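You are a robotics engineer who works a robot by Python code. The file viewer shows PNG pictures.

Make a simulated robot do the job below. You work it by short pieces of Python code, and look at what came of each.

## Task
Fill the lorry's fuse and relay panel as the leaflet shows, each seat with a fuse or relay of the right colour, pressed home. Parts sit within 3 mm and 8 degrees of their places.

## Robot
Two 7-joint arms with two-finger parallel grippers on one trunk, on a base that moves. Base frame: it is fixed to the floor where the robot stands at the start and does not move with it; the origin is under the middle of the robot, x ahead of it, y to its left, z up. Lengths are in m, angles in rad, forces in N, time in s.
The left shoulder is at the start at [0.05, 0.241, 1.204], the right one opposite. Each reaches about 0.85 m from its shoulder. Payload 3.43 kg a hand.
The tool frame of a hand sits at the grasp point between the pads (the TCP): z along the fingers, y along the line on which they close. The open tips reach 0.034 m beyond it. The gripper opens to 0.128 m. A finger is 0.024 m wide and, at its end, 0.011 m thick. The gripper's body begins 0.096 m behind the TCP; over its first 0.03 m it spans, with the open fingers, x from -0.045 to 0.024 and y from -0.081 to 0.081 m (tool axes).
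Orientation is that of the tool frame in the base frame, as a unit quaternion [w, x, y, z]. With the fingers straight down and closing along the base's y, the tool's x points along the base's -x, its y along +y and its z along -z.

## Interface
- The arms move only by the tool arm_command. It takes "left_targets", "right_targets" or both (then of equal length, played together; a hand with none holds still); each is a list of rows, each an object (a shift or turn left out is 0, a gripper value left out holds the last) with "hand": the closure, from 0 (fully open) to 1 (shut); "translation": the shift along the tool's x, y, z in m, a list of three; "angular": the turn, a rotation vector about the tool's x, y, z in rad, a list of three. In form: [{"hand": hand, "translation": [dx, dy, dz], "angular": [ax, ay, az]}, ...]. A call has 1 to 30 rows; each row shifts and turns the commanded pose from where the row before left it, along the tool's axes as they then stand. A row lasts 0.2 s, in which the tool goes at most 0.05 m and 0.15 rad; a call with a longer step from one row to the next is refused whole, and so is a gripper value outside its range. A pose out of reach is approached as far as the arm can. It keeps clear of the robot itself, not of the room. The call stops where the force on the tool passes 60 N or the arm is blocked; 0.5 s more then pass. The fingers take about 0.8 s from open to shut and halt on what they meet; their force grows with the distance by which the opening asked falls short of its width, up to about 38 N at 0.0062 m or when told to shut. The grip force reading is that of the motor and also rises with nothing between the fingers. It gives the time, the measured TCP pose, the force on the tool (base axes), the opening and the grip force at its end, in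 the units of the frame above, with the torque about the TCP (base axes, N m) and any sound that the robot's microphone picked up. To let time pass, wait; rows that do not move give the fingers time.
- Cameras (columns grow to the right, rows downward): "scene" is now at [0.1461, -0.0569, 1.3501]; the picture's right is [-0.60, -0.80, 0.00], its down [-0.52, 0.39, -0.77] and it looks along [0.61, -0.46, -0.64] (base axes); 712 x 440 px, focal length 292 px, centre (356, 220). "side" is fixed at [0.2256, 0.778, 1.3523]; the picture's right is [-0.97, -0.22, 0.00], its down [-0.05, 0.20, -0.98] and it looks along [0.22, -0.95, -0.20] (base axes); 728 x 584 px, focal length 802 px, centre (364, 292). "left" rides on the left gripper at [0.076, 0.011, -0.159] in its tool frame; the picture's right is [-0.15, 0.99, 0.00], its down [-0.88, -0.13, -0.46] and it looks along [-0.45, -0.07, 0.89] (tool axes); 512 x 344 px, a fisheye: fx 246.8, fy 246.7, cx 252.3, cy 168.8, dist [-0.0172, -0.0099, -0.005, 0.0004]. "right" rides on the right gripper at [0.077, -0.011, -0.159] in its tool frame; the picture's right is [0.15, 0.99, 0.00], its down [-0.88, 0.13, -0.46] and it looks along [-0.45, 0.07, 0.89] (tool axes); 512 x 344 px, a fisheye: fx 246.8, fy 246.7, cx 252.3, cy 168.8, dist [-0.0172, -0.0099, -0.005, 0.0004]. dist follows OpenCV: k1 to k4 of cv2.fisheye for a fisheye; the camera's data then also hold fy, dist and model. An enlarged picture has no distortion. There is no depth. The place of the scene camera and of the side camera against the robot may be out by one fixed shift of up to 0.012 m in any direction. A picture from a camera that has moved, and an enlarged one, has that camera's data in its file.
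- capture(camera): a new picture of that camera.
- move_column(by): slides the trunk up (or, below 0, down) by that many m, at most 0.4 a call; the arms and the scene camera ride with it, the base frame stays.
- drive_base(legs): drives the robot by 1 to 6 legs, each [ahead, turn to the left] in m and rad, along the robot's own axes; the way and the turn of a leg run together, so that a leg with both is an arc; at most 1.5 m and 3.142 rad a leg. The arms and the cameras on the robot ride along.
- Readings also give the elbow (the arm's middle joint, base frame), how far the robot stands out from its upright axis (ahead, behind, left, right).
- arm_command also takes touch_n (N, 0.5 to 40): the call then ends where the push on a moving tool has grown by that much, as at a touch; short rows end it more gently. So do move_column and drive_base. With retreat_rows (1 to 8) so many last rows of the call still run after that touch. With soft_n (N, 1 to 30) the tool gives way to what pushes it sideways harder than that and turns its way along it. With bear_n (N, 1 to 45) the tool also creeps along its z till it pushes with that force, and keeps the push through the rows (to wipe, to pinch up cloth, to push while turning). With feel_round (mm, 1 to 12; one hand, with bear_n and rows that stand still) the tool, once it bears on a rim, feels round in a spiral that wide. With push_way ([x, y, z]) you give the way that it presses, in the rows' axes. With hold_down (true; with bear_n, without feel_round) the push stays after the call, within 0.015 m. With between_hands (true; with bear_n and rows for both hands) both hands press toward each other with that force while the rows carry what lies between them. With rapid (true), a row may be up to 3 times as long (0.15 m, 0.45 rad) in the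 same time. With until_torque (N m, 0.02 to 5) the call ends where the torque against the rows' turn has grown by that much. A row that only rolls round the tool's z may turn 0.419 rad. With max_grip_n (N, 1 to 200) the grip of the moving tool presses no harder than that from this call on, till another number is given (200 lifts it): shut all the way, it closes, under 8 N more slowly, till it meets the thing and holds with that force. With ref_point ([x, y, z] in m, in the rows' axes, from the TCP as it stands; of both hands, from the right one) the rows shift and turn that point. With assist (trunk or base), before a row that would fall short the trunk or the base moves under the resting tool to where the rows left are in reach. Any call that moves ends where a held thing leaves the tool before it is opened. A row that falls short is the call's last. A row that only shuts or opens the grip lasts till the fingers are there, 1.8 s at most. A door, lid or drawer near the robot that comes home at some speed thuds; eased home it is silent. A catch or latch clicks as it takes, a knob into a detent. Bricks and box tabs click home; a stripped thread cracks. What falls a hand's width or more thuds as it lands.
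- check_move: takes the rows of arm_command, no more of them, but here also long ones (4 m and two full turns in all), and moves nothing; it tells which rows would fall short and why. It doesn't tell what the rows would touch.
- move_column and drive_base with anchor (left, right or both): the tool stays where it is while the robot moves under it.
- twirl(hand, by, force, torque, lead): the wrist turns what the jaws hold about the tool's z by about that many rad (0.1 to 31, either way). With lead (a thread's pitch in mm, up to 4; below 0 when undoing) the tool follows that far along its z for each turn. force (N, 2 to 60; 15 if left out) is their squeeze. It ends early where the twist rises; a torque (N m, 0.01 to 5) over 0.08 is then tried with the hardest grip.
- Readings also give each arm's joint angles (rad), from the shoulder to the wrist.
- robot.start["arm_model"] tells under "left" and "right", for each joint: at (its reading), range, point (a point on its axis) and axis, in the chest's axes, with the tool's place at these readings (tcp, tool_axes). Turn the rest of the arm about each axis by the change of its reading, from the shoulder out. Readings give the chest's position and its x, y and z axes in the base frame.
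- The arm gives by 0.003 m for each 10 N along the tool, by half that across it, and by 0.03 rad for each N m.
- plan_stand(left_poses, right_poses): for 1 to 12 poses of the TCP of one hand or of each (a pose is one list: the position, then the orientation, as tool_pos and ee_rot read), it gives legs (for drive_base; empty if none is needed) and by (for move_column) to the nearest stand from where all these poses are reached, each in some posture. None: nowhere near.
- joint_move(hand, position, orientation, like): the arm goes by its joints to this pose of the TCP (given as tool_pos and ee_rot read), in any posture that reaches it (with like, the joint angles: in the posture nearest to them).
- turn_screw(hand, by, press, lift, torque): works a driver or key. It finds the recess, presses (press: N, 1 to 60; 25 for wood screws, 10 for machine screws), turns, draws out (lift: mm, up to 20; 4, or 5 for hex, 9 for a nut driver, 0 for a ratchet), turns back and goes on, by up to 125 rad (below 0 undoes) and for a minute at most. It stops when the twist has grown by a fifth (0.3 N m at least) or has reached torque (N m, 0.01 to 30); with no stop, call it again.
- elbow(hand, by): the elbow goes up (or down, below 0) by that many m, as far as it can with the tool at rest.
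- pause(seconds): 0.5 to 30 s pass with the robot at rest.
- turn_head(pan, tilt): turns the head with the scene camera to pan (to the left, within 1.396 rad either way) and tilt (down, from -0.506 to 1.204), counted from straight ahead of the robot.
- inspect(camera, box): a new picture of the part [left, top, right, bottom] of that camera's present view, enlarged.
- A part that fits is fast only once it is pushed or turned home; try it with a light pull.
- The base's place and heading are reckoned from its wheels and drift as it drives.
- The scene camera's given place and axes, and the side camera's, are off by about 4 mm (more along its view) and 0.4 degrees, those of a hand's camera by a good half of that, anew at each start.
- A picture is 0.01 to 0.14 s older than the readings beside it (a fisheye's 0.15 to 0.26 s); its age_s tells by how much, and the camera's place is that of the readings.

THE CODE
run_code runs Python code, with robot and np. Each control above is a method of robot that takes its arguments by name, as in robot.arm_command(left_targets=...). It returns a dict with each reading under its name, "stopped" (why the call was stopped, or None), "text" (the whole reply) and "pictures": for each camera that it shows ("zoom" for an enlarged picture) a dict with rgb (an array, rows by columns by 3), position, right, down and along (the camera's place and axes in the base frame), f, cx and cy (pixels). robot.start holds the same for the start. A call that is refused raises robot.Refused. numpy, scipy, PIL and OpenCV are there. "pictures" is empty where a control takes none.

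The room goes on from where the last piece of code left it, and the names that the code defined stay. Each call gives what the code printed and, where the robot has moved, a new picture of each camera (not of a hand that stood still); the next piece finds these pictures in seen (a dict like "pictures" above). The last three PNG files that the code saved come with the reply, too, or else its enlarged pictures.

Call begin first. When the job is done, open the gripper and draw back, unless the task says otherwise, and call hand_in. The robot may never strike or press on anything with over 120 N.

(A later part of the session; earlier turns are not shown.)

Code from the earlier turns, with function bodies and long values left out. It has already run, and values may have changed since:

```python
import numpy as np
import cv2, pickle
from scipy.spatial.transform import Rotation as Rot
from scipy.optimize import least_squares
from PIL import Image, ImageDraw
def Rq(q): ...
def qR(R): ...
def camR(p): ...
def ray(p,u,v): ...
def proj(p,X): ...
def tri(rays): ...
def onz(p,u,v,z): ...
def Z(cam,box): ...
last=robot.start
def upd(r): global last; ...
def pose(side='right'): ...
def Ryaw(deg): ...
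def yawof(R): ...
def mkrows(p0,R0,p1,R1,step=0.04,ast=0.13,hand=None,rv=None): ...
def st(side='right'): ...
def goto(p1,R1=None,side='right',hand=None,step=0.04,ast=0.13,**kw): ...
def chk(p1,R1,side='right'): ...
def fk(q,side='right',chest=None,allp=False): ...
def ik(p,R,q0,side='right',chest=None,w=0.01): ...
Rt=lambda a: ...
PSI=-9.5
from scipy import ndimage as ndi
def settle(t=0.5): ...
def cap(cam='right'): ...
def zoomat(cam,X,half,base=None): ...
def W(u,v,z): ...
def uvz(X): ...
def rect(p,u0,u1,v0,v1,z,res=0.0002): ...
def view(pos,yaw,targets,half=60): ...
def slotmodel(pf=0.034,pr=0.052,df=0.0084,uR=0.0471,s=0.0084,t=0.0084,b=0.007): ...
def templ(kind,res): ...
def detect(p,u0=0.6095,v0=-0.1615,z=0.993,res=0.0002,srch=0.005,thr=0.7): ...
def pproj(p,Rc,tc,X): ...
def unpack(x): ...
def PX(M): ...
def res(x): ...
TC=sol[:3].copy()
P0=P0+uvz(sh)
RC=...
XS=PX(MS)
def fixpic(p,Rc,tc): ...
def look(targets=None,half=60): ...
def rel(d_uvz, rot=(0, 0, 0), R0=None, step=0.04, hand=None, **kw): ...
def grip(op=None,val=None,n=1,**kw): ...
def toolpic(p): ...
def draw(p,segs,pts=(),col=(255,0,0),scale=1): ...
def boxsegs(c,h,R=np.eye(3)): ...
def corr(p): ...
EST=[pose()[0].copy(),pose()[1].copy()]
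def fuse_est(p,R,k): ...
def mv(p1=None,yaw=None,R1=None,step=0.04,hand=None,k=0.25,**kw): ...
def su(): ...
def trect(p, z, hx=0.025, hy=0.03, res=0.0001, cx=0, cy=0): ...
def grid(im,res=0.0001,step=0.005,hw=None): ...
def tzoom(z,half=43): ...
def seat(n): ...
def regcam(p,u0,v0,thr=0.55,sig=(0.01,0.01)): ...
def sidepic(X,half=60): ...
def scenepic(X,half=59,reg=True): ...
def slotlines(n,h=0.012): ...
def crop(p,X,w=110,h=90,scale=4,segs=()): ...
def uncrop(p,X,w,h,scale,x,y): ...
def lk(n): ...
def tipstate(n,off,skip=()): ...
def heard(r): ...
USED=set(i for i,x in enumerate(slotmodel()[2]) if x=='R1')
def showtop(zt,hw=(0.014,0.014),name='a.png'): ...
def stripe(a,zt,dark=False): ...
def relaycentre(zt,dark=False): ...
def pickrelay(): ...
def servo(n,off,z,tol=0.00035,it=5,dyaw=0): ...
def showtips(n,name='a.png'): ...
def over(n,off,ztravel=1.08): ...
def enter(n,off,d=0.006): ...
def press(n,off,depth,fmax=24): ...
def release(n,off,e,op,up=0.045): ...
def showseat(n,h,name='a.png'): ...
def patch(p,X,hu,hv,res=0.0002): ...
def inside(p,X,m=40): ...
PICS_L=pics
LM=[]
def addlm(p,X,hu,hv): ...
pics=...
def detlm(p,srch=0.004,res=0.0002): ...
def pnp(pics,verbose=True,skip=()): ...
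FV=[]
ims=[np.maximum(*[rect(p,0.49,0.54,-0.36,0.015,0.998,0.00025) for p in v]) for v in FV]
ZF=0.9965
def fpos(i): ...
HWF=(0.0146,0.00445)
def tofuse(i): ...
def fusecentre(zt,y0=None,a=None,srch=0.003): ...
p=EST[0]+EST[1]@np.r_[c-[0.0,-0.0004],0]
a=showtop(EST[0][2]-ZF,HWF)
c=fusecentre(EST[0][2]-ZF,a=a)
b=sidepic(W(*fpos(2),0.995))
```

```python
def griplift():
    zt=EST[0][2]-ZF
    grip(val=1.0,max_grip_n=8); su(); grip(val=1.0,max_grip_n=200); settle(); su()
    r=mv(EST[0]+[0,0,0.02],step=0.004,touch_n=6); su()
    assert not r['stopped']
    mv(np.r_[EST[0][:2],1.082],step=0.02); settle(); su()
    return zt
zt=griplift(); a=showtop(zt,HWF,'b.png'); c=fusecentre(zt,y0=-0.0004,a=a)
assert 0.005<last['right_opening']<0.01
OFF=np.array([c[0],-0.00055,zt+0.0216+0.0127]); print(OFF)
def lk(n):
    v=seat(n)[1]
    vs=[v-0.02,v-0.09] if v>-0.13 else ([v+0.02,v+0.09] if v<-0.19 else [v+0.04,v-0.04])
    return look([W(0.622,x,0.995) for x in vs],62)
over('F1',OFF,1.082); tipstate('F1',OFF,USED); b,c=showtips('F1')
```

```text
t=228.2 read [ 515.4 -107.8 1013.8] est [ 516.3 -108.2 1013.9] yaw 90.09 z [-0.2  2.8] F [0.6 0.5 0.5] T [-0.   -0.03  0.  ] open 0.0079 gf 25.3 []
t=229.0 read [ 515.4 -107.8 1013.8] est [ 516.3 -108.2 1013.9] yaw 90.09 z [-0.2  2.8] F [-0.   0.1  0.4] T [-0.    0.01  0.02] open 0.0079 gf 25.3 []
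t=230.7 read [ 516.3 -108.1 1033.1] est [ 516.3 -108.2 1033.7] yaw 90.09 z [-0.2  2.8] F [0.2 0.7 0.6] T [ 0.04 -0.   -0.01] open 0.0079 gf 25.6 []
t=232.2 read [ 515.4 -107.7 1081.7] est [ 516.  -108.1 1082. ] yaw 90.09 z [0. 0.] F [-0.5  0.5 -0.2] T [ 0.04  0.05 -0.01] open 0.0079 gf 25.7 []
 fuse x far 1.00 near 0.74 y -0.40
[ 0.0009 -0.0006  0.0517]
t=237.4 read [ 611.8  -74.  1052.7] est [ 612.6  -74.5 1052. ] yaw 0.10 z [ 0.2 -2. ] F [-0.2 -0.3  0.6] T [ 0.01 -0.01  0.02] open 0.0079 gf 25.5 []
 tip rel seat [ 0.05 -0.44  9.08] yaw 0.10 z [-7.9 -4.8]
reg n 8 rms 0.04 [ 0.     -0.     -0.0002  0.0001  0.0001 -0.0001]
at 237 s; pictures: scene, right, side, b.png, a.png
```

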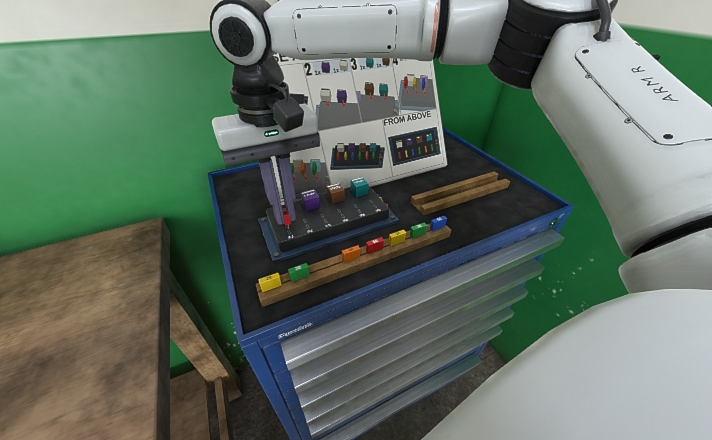

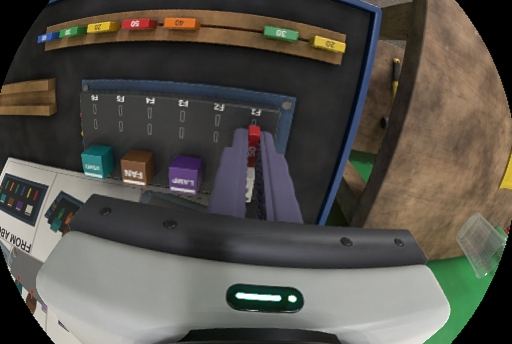

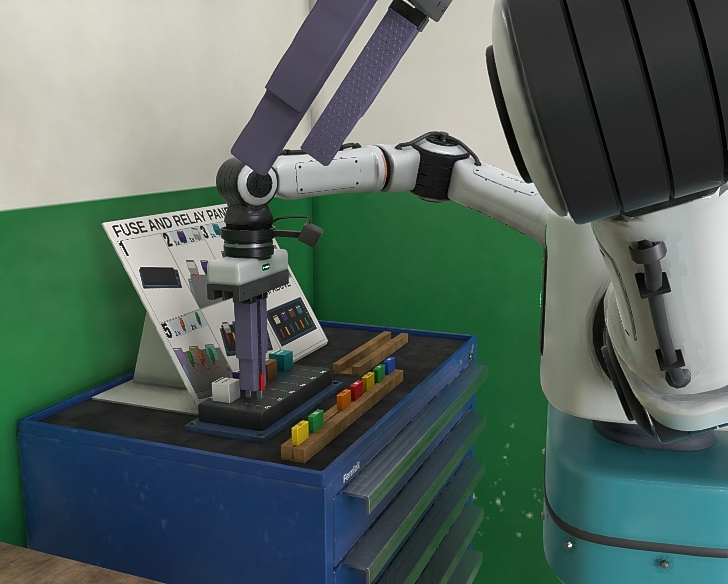

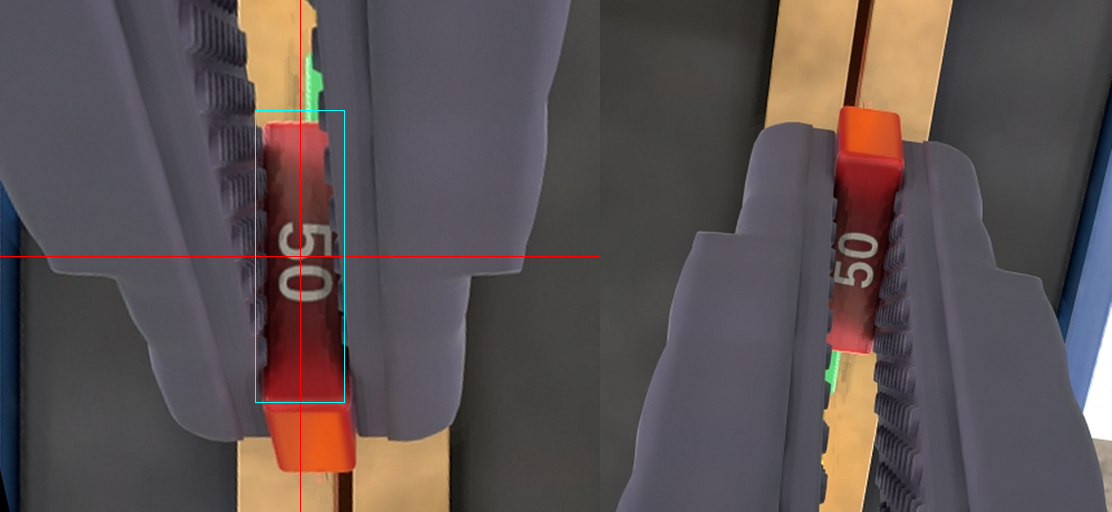

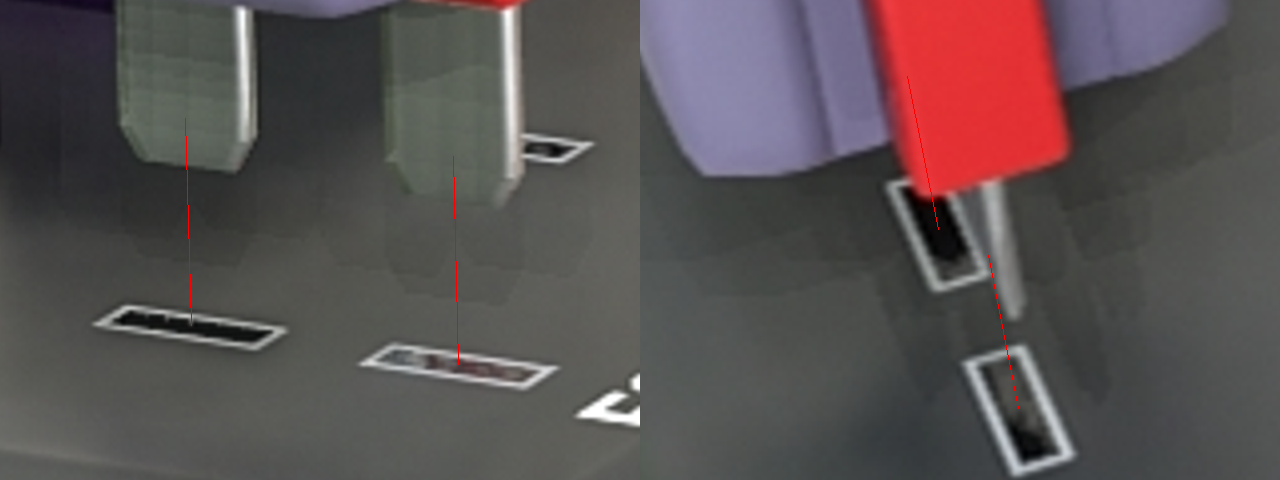

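```python
def servo(n,off,z,tol=(0.00055,0.00035),it=8,dyaw=0):
    tgt=W(*seat(n),P0[2]+z)
    for i in range(it):
        pt,Rt_,Rc,tc=pnp(lk(n),False,USED)
        tip=pt+Rt_@off; e=tgt-tip; Rw=Ryaw(PSI+dyaw)
        w=Rot.from_matrix(Rw@Rt_.T).as_rotvec(); w[:2]=0   # lean is left to the arm's own readings
        print(' err uvz',(uvz(e)*1000).round(2),'yaw err %.1f mrad'%(w[2]*1000))
        if (np.abs(uvz(e)[:2])<np.array(tol)).all() and abs(e[2])<0.001 and abs(w[2])<0.009: break
        if i==it-1: break
        if abs(w[2])<0.009: w*=0
        g=1.0 if i==0 else 0.7
        Rn=Rot.from_rotvec(w*0.7).as_matrix()@EST[1]
        mv(EST[0]+e*g-(Rn-EST[1])@off,R1=Rn,k=0,step=0.005); settle()
    return pt,Rt_
servo('F1',OFF,0.0025); b,c=showtips('F1','a.png')
e=enter('F1',OFF,0.006); b,c=showtips('F1','b.png')
```

```text
err uvz [-0.05  0.44 -6.58] yaw err -1.7 mrad
 err uvz [-0.17  0.52  0.39] yaw err -1.3 mrad
 err uvz [-0.19  0.5   0.23] yaw err -1.3 mrad
 err uvz [ 0.15 -0.3  -0.14] yaw err -1.6 mrad
reg n 7 rms 0.04 [-0.     -0.     -0.0002  0.0002  0.0001 -0.0001]
t=242.7 read [ 612.   -74.5 1041. ] est [ 612.3  -73.4 1039.8] yaw 0.10 z [ 0.3 -4. ] F [ 1.2 -0.5  2. ] T [-0.1   0.    0.01] open 0.0079 gf 25.0 []
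 tip rel seat [ 0.1  -0.07 -2.86] yaw 0.04 z [-8.7 -6.5]
reg n 7 rms 0.06 [ 0.     -0.0002 -0.0002  0.0002  0.0001 -0.0002]
at 243 s; pictures: scene, right, side, a.png, b.png
```

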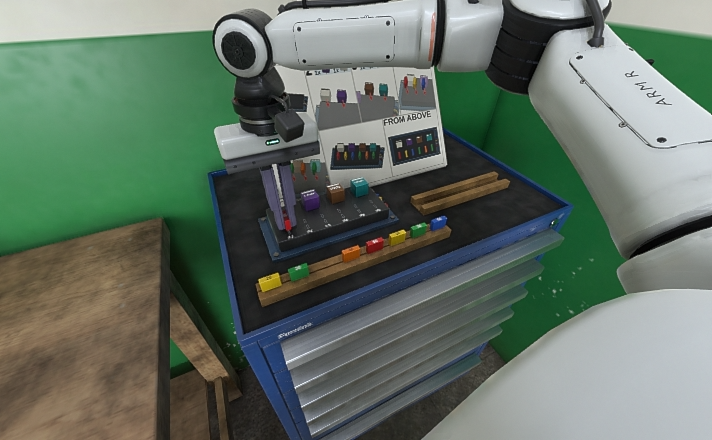

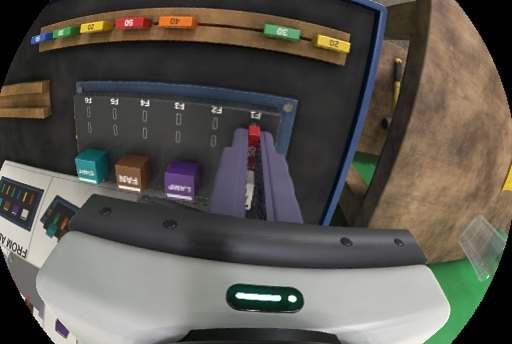

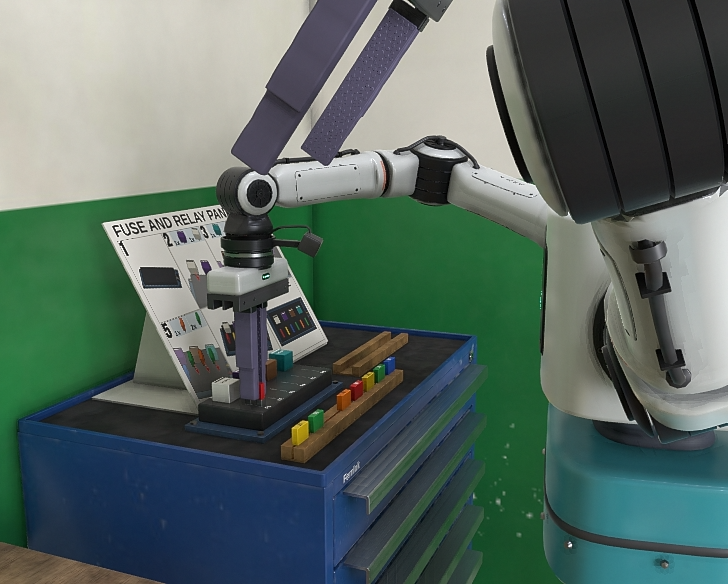

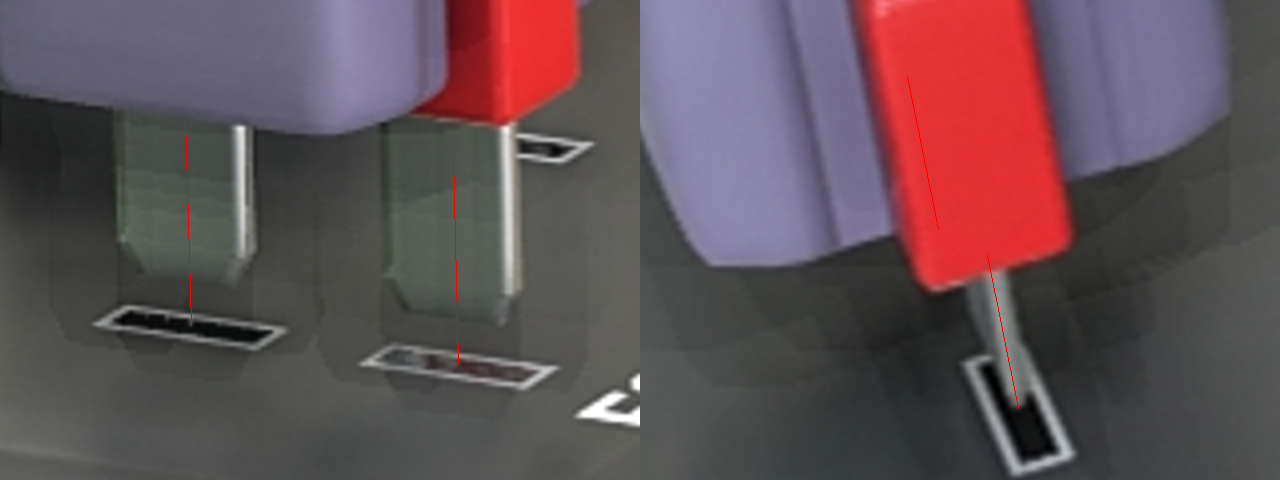

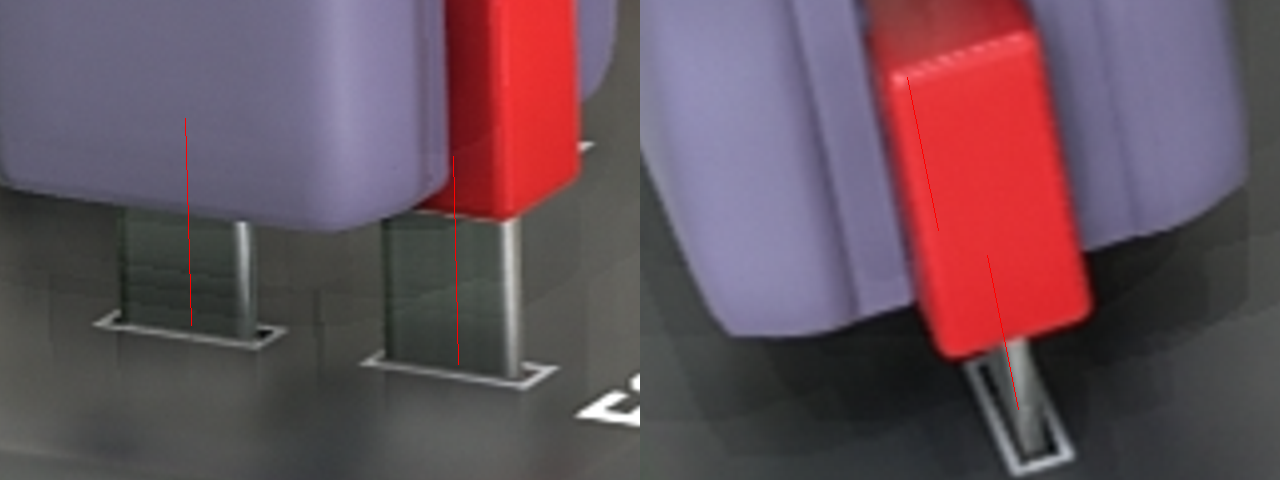

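```python
def press(n,off,depth,fmax=24,fend=15):
    snap=False
    for i in range(12):
        r=mv(EST[0]+[0,0,-0.003],k=0,step=0.001); h=heard(r); s_=r['stopped']; r=settle(); h+=heard(r); F=uvz(last['right_wrist_force'])
        print('F',F.round(1),h,end=''); e=tipstate(n,off,USED); snap|=any('snap' in x for x in h)
        if F[2]>fmax or (snap and F[2]>fend) or s_ or e[2]<-depth-0.002: break
    return snap,e
snap,e=press('F1',OFF,0.0127); a=showtop(zt,HWF,'b.png'); c=fusecentre(zt,y0=-0.0004,a=a)
if snap and e[2]<-0.0117: release('F1',OFF,e,0.017)
HF=(0.0146,0.00445,0.0108)
showseat('F1',HF)
```

```text
F [-0.5 -3.4  5. ] [] tip rel seat [ 0.05 -0.08 -4.58] yaw 0.04 z [-10.8  -8.2]
F [ 0.1 -3.2  5.5] [] tip rel seat [-0.04 -0.11 -7.12] yaw -0.03 z [-7.5 -9.7]
F [ 2.1 -2.   8.9] [] tip rel seat [-0.06 -0.1  -8.07] yaw -0.01 z [-3.9 -7.1]
F [-0.  -2.9 11.5] [] tip rel seat [-0.04 -0.15 -9.29] yaw -0.01 z [-1.6 -7.8]
F [-1.1 -2.5  9.6] ['heard: snap'] tip rel seat [ -0.35  -0.14 -13.21] yaw -0.02 z [-8.7 -7.6]
F [ 0.3 -2.3 15.5] [] tip rel seat [ -0.34  -0.09 -13.2 ] yaw 0.00 z [-6.5 -5.2]
 fuse x far 0.70 near 0.74 y -0.40
t=251.8 read [ 612.9  -75.8 1030.4] est [ 612.3  -73.4 1028.5] yaw -0.02 z [ 2.5 -5.8] F [-1.  -2.7  4. ] T [-0.09  0.03 -0.03] open 0.0079 gf 25.3 []
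t=255.0 read [ 611.5  -74.7 1073.3] est [ 612.1  -73.7 1073.6] yaw -0.02 z [ 2.5 -5.8] F [-0.6 -0.4  0. ] T [-0.01 -0.    0.03] open 0.0167 gf 0.1 []
[]
reg n 6 rms 0.02 [-0.0001  0.     -0.0001  0.0001  0.0001 -0.    ]
at 255 s; pictures: scene, right, side, b.png, a.png
```

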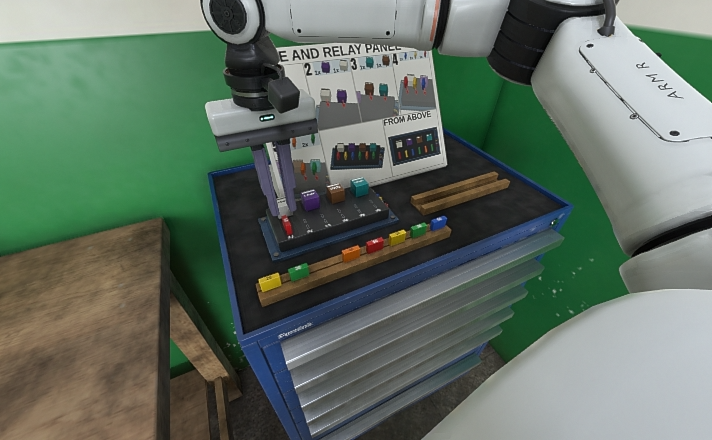

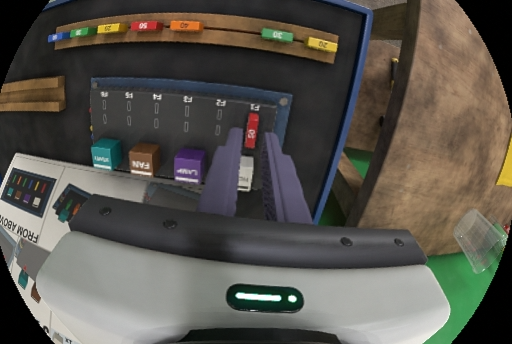

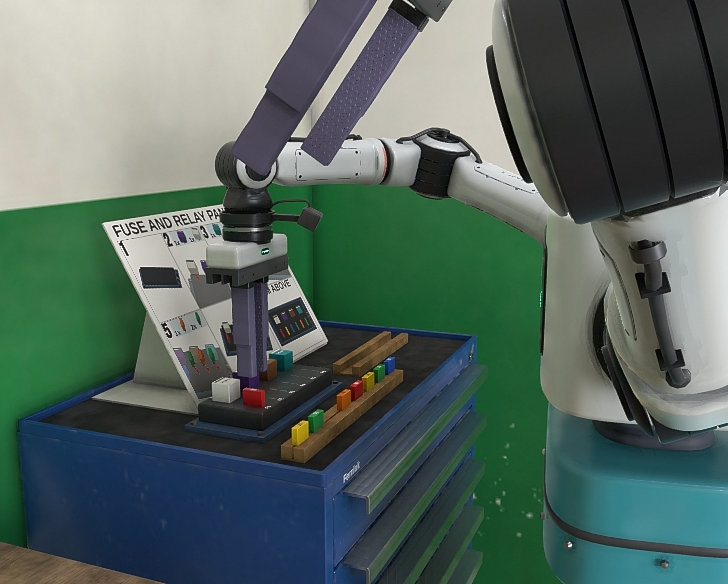

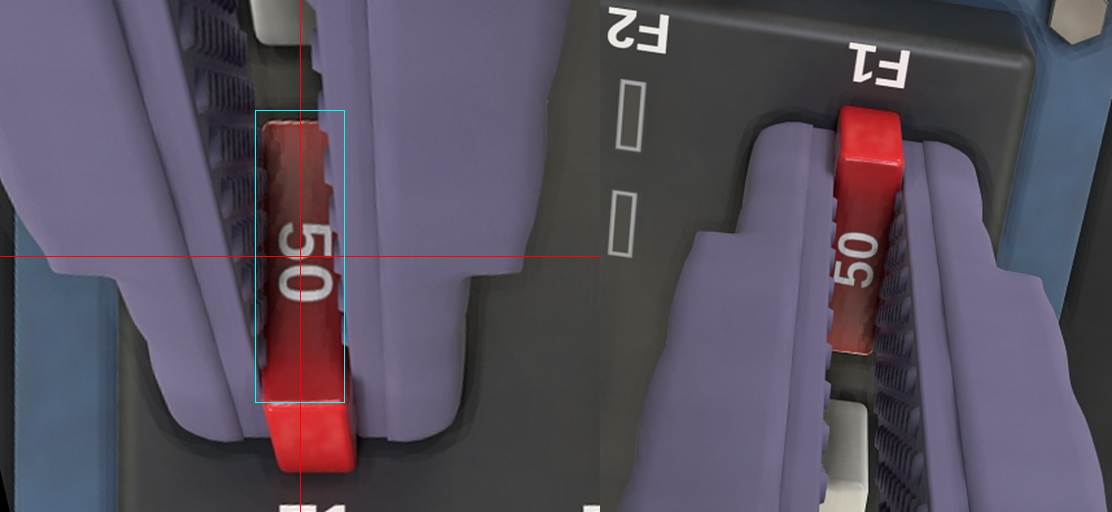

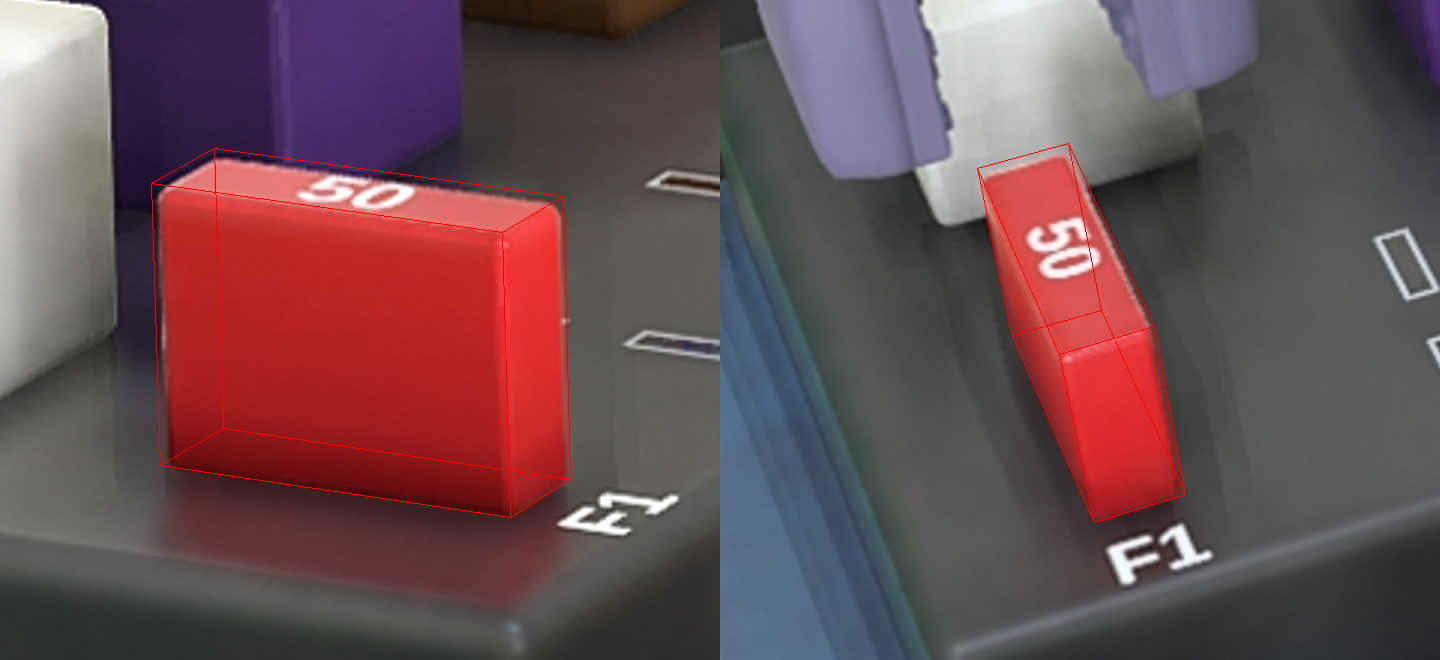

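```python
def pickfuse(i):
    tofuse(i); c=fusecentre(EST[0][2]-ZF)
    assert np.abs(c).max()<0.0028
    p=EST[0]+EST[1]@np.r_[c-[0.0,-0.0004],0]; p[2]=1.014
    r=mv(p,step=0.01,touch_n=5,k=0.2); settle(); su(); assert not r['stopped']
    c=fusecentre(EST[0][2]-ZF)
    if abs(c[0])>0.001 or abs(c[1]+0.0004)>0.0006:
        assert np.abs(c).max()<0.0028
        mv(EST[0]+EST[1]@np.r_[c-[0.0,-0.0004],0],k=0); settle(); c=fusecentre(EST[0][2]-ZF)
    zt=griplift(); a=showtop(zt,HWF,'b.png'); c=fusecentre(zt,y0=-0.0004,a=a)
    assert 0.005<last['right_opening']<0.01
    off=np.array([c[0],-0.00055,zt+0.0216+0.0127]); print(off); return zt,off
def showtips(n,name='a.png'):
    X=W(*seat(n),0.997); b=sidepic(X);c=scenepic(X)
    Image.fromarray(np.hstack([crop(b,X,80,60,4,slotlines(n)),crop(c,X,64,48,5,slotlines(n))])).save(name); return b,c
zt,OFF=pickfuse(5)
over('F2',OFF,1.082); servo('F2',OFF,0.0025); b,c=showtips('F2','a.png')
```

```text
t=259.2 read [ 514.  -242.5 1039.8] est [ 515.7 -241.4 1039.8] yaw 89.84 z [1.3 1.5] F [-0.4  0.  -0.9] T [-0.    0.02 -0.01] open 0.0217 gf 0.1 []
[1.95, 1.208, -1.768, 2.014, 1.758, -1.655, -0.604]
 fuse x far -1.40 near -1.40 y -0.70
t=261.1 read [ 515.9 -239.5 1013.5] est [ 516.  -239.9 1013.9] yaw 89.84 z [1.3 1.5] F [ 0.6 -0.4 -0.3] T [ 0.01 -0.02 -0.03] open 0.0217 gf 0.1 []
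 fuse x far 0.70 near 0.62 y 0.20
t=264.1 read [ 515.9 -239.5 1013.5] est [ 516.  -239.9 1013.9] yaw 89.84 z [1.3 1.5] F [ 0.  -0.2  0.1] T [0.01 0.01 0.  ] open 0.0085 gf 4.0 []
t=264.8 read [ 515.9 -239.5 1013.5] est [ 516.  -239.9 1013.9] yaw 89.84 z [1.3 1.5] F [-0.2 -0.5 -0.1] T [-0.01 -0.02  0.02] open 0.0073 gf 38.0 []
t=266.4 read [ 516.3 -241.5 1033.8] est [ 516.1 -240.3 1033.8] yaw 89.84 z [0. 0.] F [-0.   0.1  0.1] T [ 0.   -0.01 -0.03] open 0.0073 gf 38.1 []
t=267.9 read [ 516.4 -240.5 1082.3] est [ 516.1 -240.3 1082.2] yaw 89.93 z [1.3 1.5] F [-0.7 -0.9  0.6] T [-0.01  0.01 -0.02] open 0.0073 gf 38.0 []
 fuse x far 0.70 near 0.62 y -0.40
[ 0.0007 -0.0006  0.0517]
t=273.1 read [ 612.6 -107.8 1050.4] est [ 612.6 -108.5 1051.3] yaw -0.14 z [ 0.2 -2. ] F [ 0.4  0.4 -0.3] T [ 0.   -0.01 -0.01] open 0.0073 gf 38.5 []
 err uvz [ 0.16 -0.14 -5.8 ] yaw err 1.9 mrad
 err uvz [ 0.02 -0.3  -1.04] yaw err 2.3 mrad
 err uvz [ 0.08 -0.28  0.04] yaw err 2.0 mrad
reg n 7 rms 0.03 [ 0.     -0.     -0.      0.0002  0.0001 -0.0002]
at 275 s; pictures: scene, right, side, b.png, a.png
```

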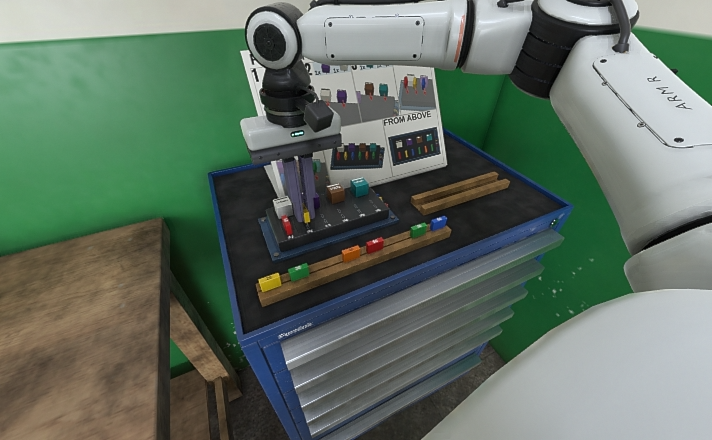

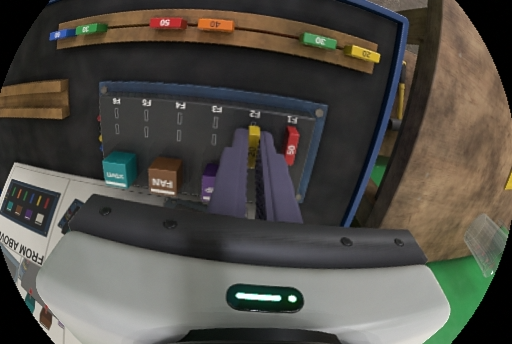

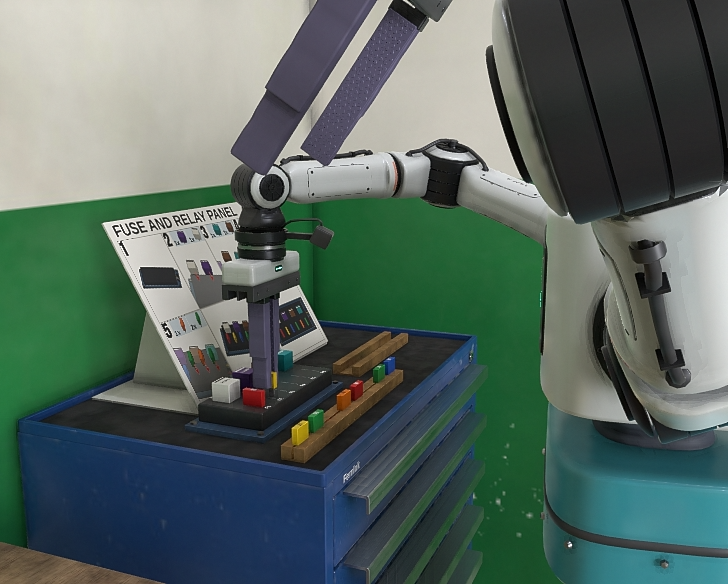

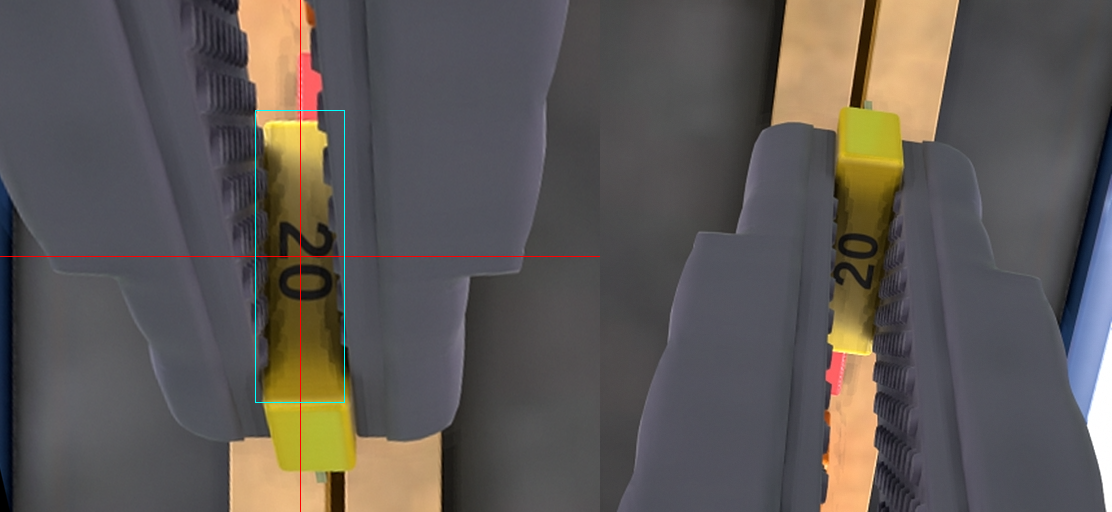

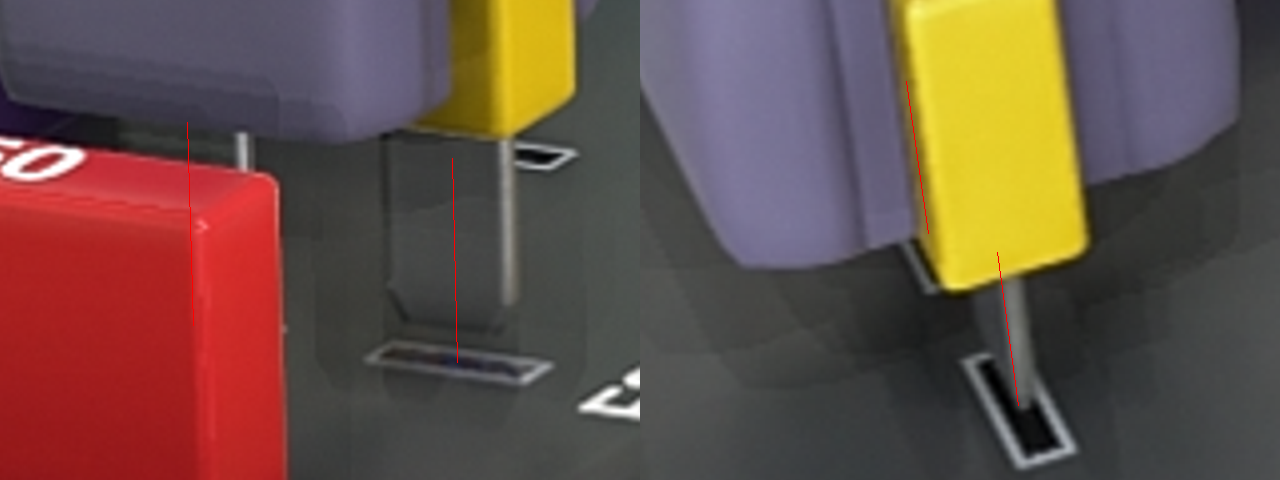

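```python
def seatfuse(n,off):
    e=enter(n,off,0.006)
    if e[2]<-0.0018:
        snap,e=press(n,off,0.0127)
        if snap and e[2]<-0.0115: release(n,off,e,0.017)
        else: print('NOT RELEASED')
    else: print('NOT ENTERED')
    showseat(n,(0.0146,0.00445,0.0105))
seatfuse('F2',OFF)
```

```text
t=277.4 read [ 612.5 -108.1 1039.9] est [ 612.8 -108.8 1038.8] yaw -0.14 z [ 0.2 -2. ] F [-0.8 -0.1  2.2] T [ 0.02  0.04 -0.01] open 0.0073 gf 38.1 []
 tip rel seat [ 0.1  -0.17 -2.92] yaw -0.10 z [-14.   -1.5]
F [1.2 0.3 6. ] [] tip rel seat [ 0.02 -0.07 -4.32] yaw -0.11 z [-12.2  -2.7]
F [-0.4 -1.7  7. ] [] tip rel seat [-0.02 -0.07 -6.87] yaw -0.10 z [-10.9  -2.8]
F [-1.1 -2.  10.6] [] tip rel seat [-0.05 -0.11 -7.89] yaw -0.12 z [-11.6  -2.2]
F [-0.9 -2.5 10.6] [] tip rel seat [ -0.03  -0.07 -11.17] yaw -0.13 z [-10.6  -2.8]
F [-0.4 -1.4 13.7] ['heard: snap'] tip rel seat [ -0.07  -0.11 -12.86] yaw -0.15 z [-11.1  -2.5]
F [-0.3 -2.2 17.3] [] tip rel seat [ -0.11  -0.07 -12.77] yaw -0.15 z [-10.1  -1.8]
t=286.5 read [ 612.  -108.9 1029.7] est [ 612.8 -108.8 1028.9] yaw -0.14 z [0. 0.] F [ 0.4 -0.7  2.2] T [ 0.01 -0.07 -0.05] open 0.0073 gf 38.4 []
t=289.2 read [ 612.3 -109.1 1072.3] est [ 612.7 -108.9 1073.6] yaw -0.14 z [0. 0.] F [ 0.3 -0.6  0.4] T [ 0.02 -0.02 -0.03] open 0.0167 gf 0.1 []
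[]
reg n 6 rms 0.01 [-0.0001  0.     -0.0003  0.      0.0002  0.    ]
at 289 s; pictures: scene, right, side, a.png
```

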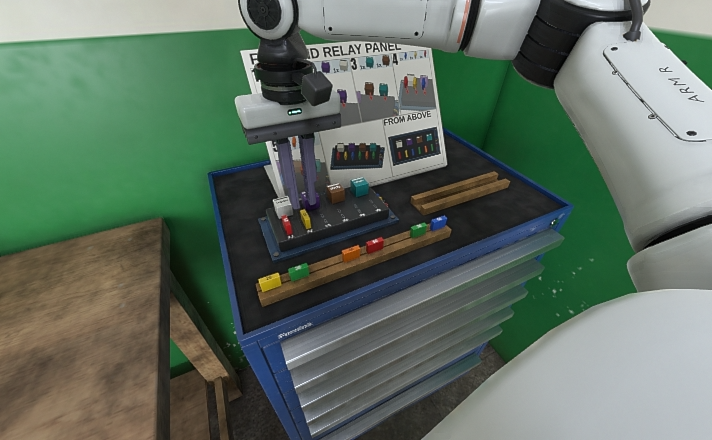

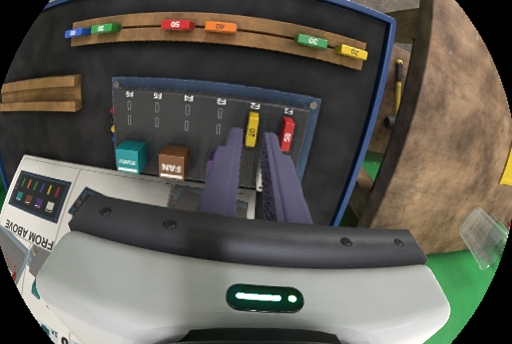

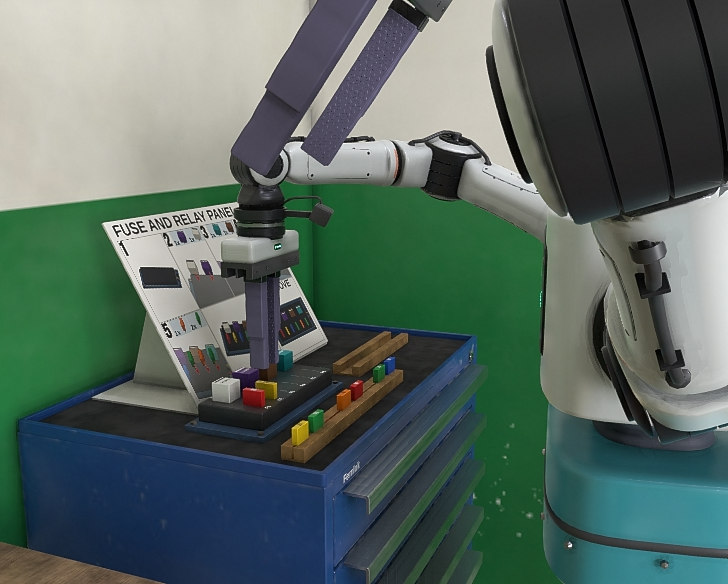

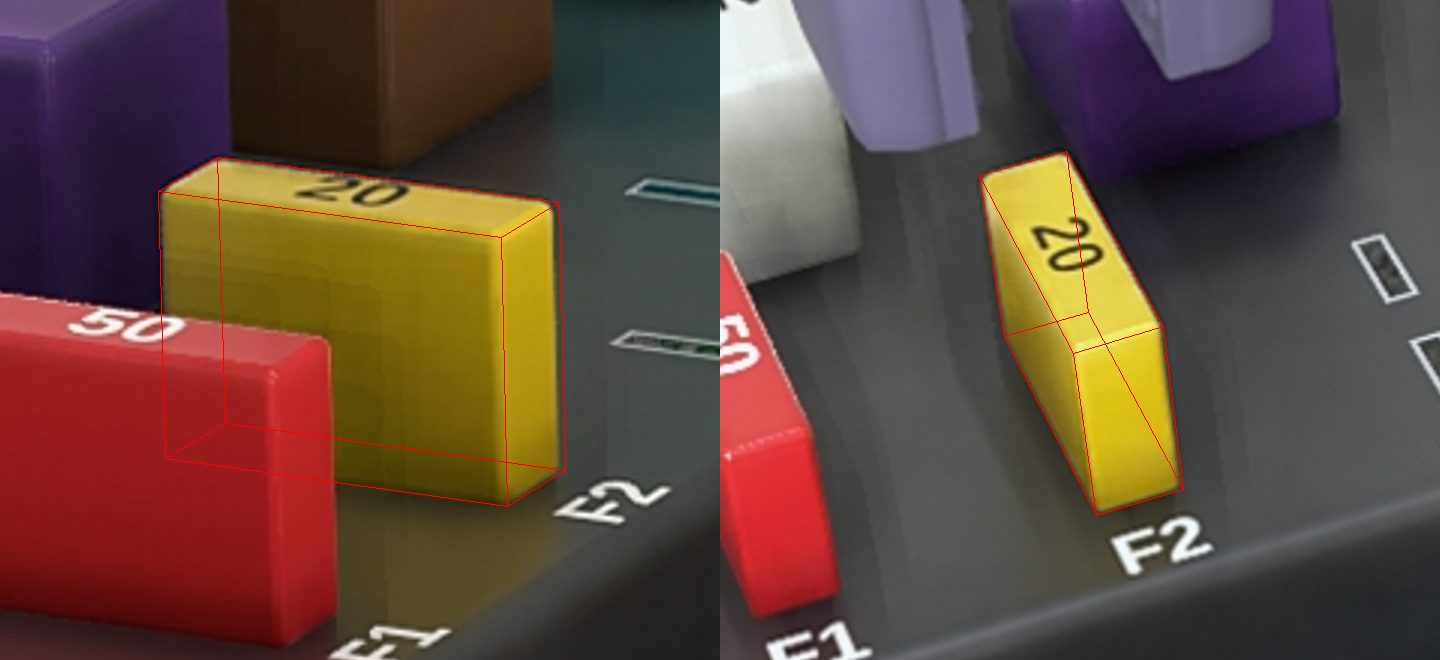

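```python
zt,OFF=pickfuse(7)
over('F3',OFF,1.082); servo('F3',OFF,0.0025); b,c=showtips('F3','a.png')
```

```text
t=293.6 read [ 517.2 -330.5 1040.2] est [ 516.3 -329.9 1040. ] yaw 90.26 z [ 1.5 -1.3] F [ 0.8 -0.5 -0.6] T [-0.01 -0.    0.01] open 0.0215 gf 0.0 []
[1.95, 1.412, -1.751, 1.944, 1.696, -1.728, -0.873]
 fuse x far -1.70 near -1.72 y 0.50
t=295.6 read [ 514.9 -328.3 1013.4] est [ 515.3 -328.2 1013.8] yaw 90.26 z [ 1.5 -1.3] F [-0.2  0.1 -0.1] T [0.01 0.01 0.03] open 0.0215 gf 0.2 []
 fuse x far 0.80 near 0.50 y -0.80
t=297.1 read [ 514.9 -328.3 1013.4] est [ 515.3 -328.2 1013.8] yaw 90.26 z [ 1.5 -1.3] F [-0.3  0.2 -0.5] T [-0.02 -0.01  0.02] open 0.0082 gf 5.0 []
t=297.9 read [ 514.9 -328.3 1013.4] est [ 515.3 -328.2 1013.8] yaw 90.26 z [ 1.5 -1.3] F [ 0.2 -0.9  0.1] T [ 0.01 -0.01  0.01] open 0.0082 gf 5.3 []
t=299.5 read [ 514.5 -328.8 1035. ] est [ 515.1 -328.4 1034.1] yaw 90.26 z [ 1.5 -1.3] F [ 0.7 -0.8  0. ] T [ 0.02 -0.04  0.02] open 0.0082 gf 4.7 []
t=300.9 read [ 515.6 -328.1 1082.2] est [ 515.2 -328.3 1082.1] yaw 90.26 z [ 1.5 -1.3] F [-0.3  0.1 -0.1] T [-0.02 -0.   -0.01] open 0.0082 gf 4.8 []
 fuse x far 0.80 near 0.50 y -0.40
[ 0.0007 -0.0006  0.0516]
t=306.1 read [ 612.3 -143.  1051.5] est [ 612.5 -142.8 1051.6] yaw -0.26 z [-6.  -0.5] F [-0.4 -0.2  0.1] T [0.   0.04 0.  ] open 0.0082 gf 4.7 []
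 err uvz [-0.85  0.4  -6.01] yaw err 4.9 mrad
 err uvz [ 0.15 -0.19  0.13] yaw err 4.6 mrad
reg n 7 rms 0.25 [-0.0006  0.0009  0.0044  0.0004  0.0002 -0.0024]
at 307 s; pictures: scene, right, side, b.png, a.png
```

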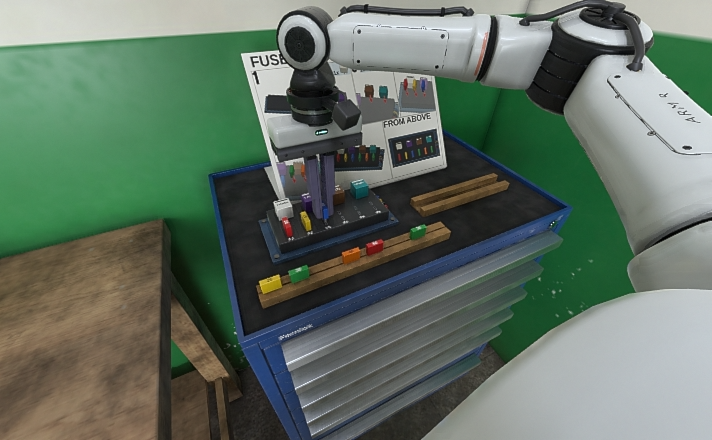

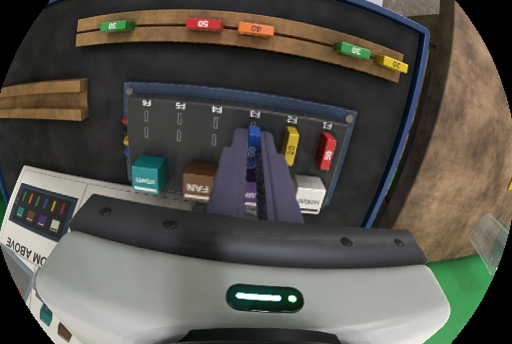

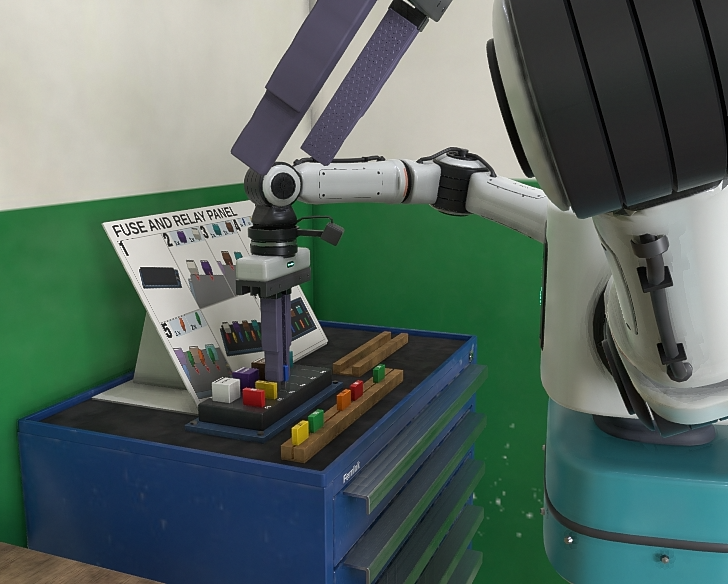

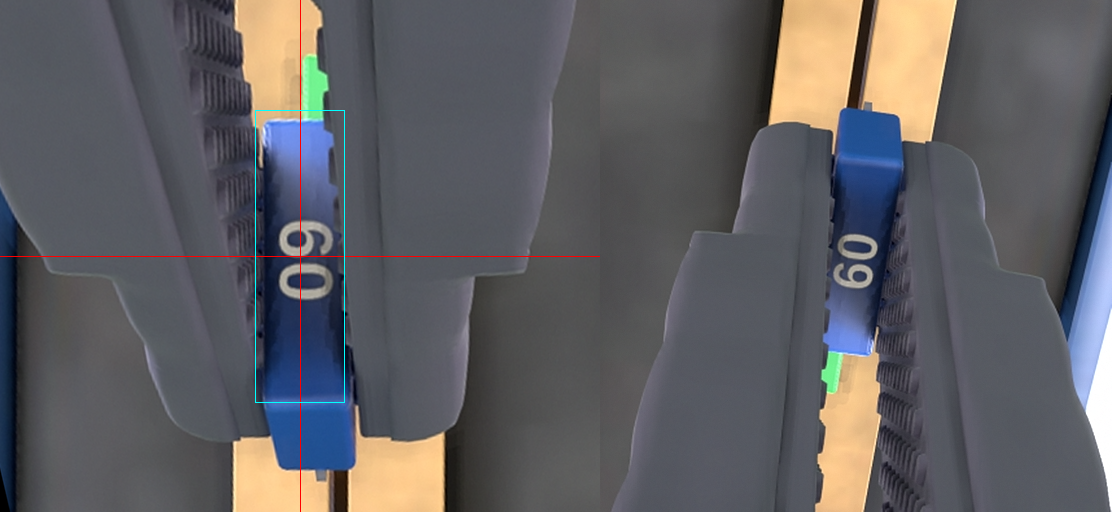

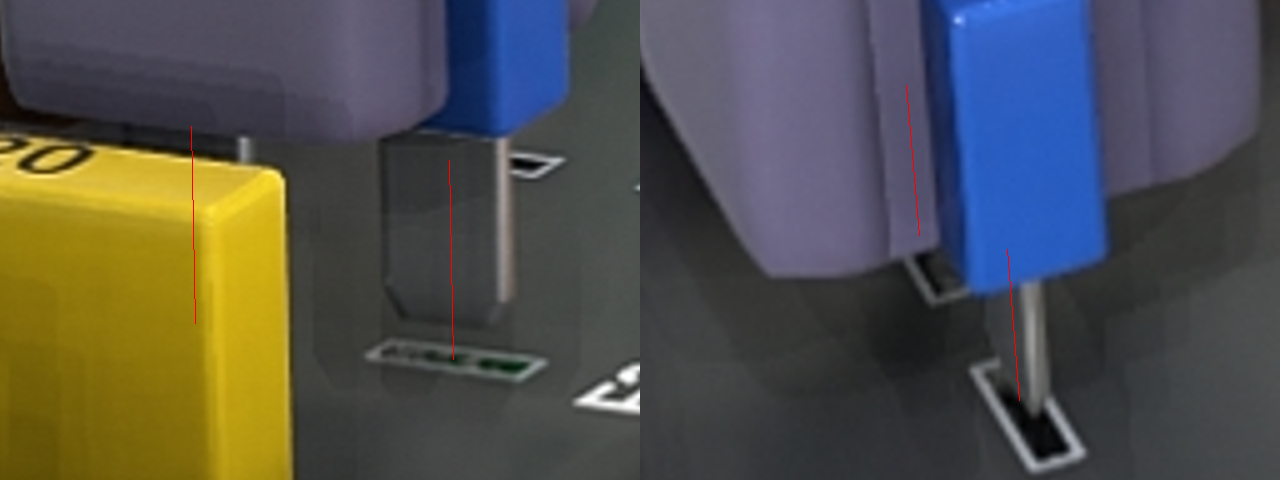

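```python
r=grip(val=1.0,n=5,max_grip_n=200); su(); print(r['text'][-400:])
settle(); su(); c=fusecentre(zt,y0=-0.0004); tipstate('F3',OFF,USED)
```

```text
t=308.4 read [ 611.7 -143.3 1044.8] est [ 611.7 -142.4 1045.6] yaw -0.26 z [-6.1  1.5] F [0.2 0.2 0. ] T [-0.01 -0.02 -0.02] open 0.0082 gf 4.8 []
 1.782, -1.588, 0.955]
right_elbow: [0.3532, -0.4405, 1.2737]
right joints allow a turn about the tool's z of: [2.094, -3.84]
trunk travel left (down, up): [-0.381, 0.02]
robot x, y, heading: [0.0761, -0.001, -0.002]
stands out: [0.555, 0.28, 0.559, 0.507]
chest position: [0.0753, -0.001, 1.2083]
chest axes: [[1.0, -0.0011, 0.0], [0.0011, 1.0, 0.0], [0.0, 0.0, 1.0]]
head pan, tilt: [-0.621, 0.721]
t=308.9 read [ 611.7 -143.2 1044.8] est [ 611.7 -142.4 1045.6] yaw -0.26 z [-6.1  1.5] F [0.1 0.1 0. ] T [0.01 0.   0.01] open 0.0082 gf 4.5 []
 fuse x far 0.50 near 0.52 y -0.40
 tip rel seat [-0.12  0.2   2.42] yaw -0.26 z [-14.   -1.8]
at 309 s; pictures: scene, side, 928_zoom.png, 930_zoom.png, 931_zoom.png
```

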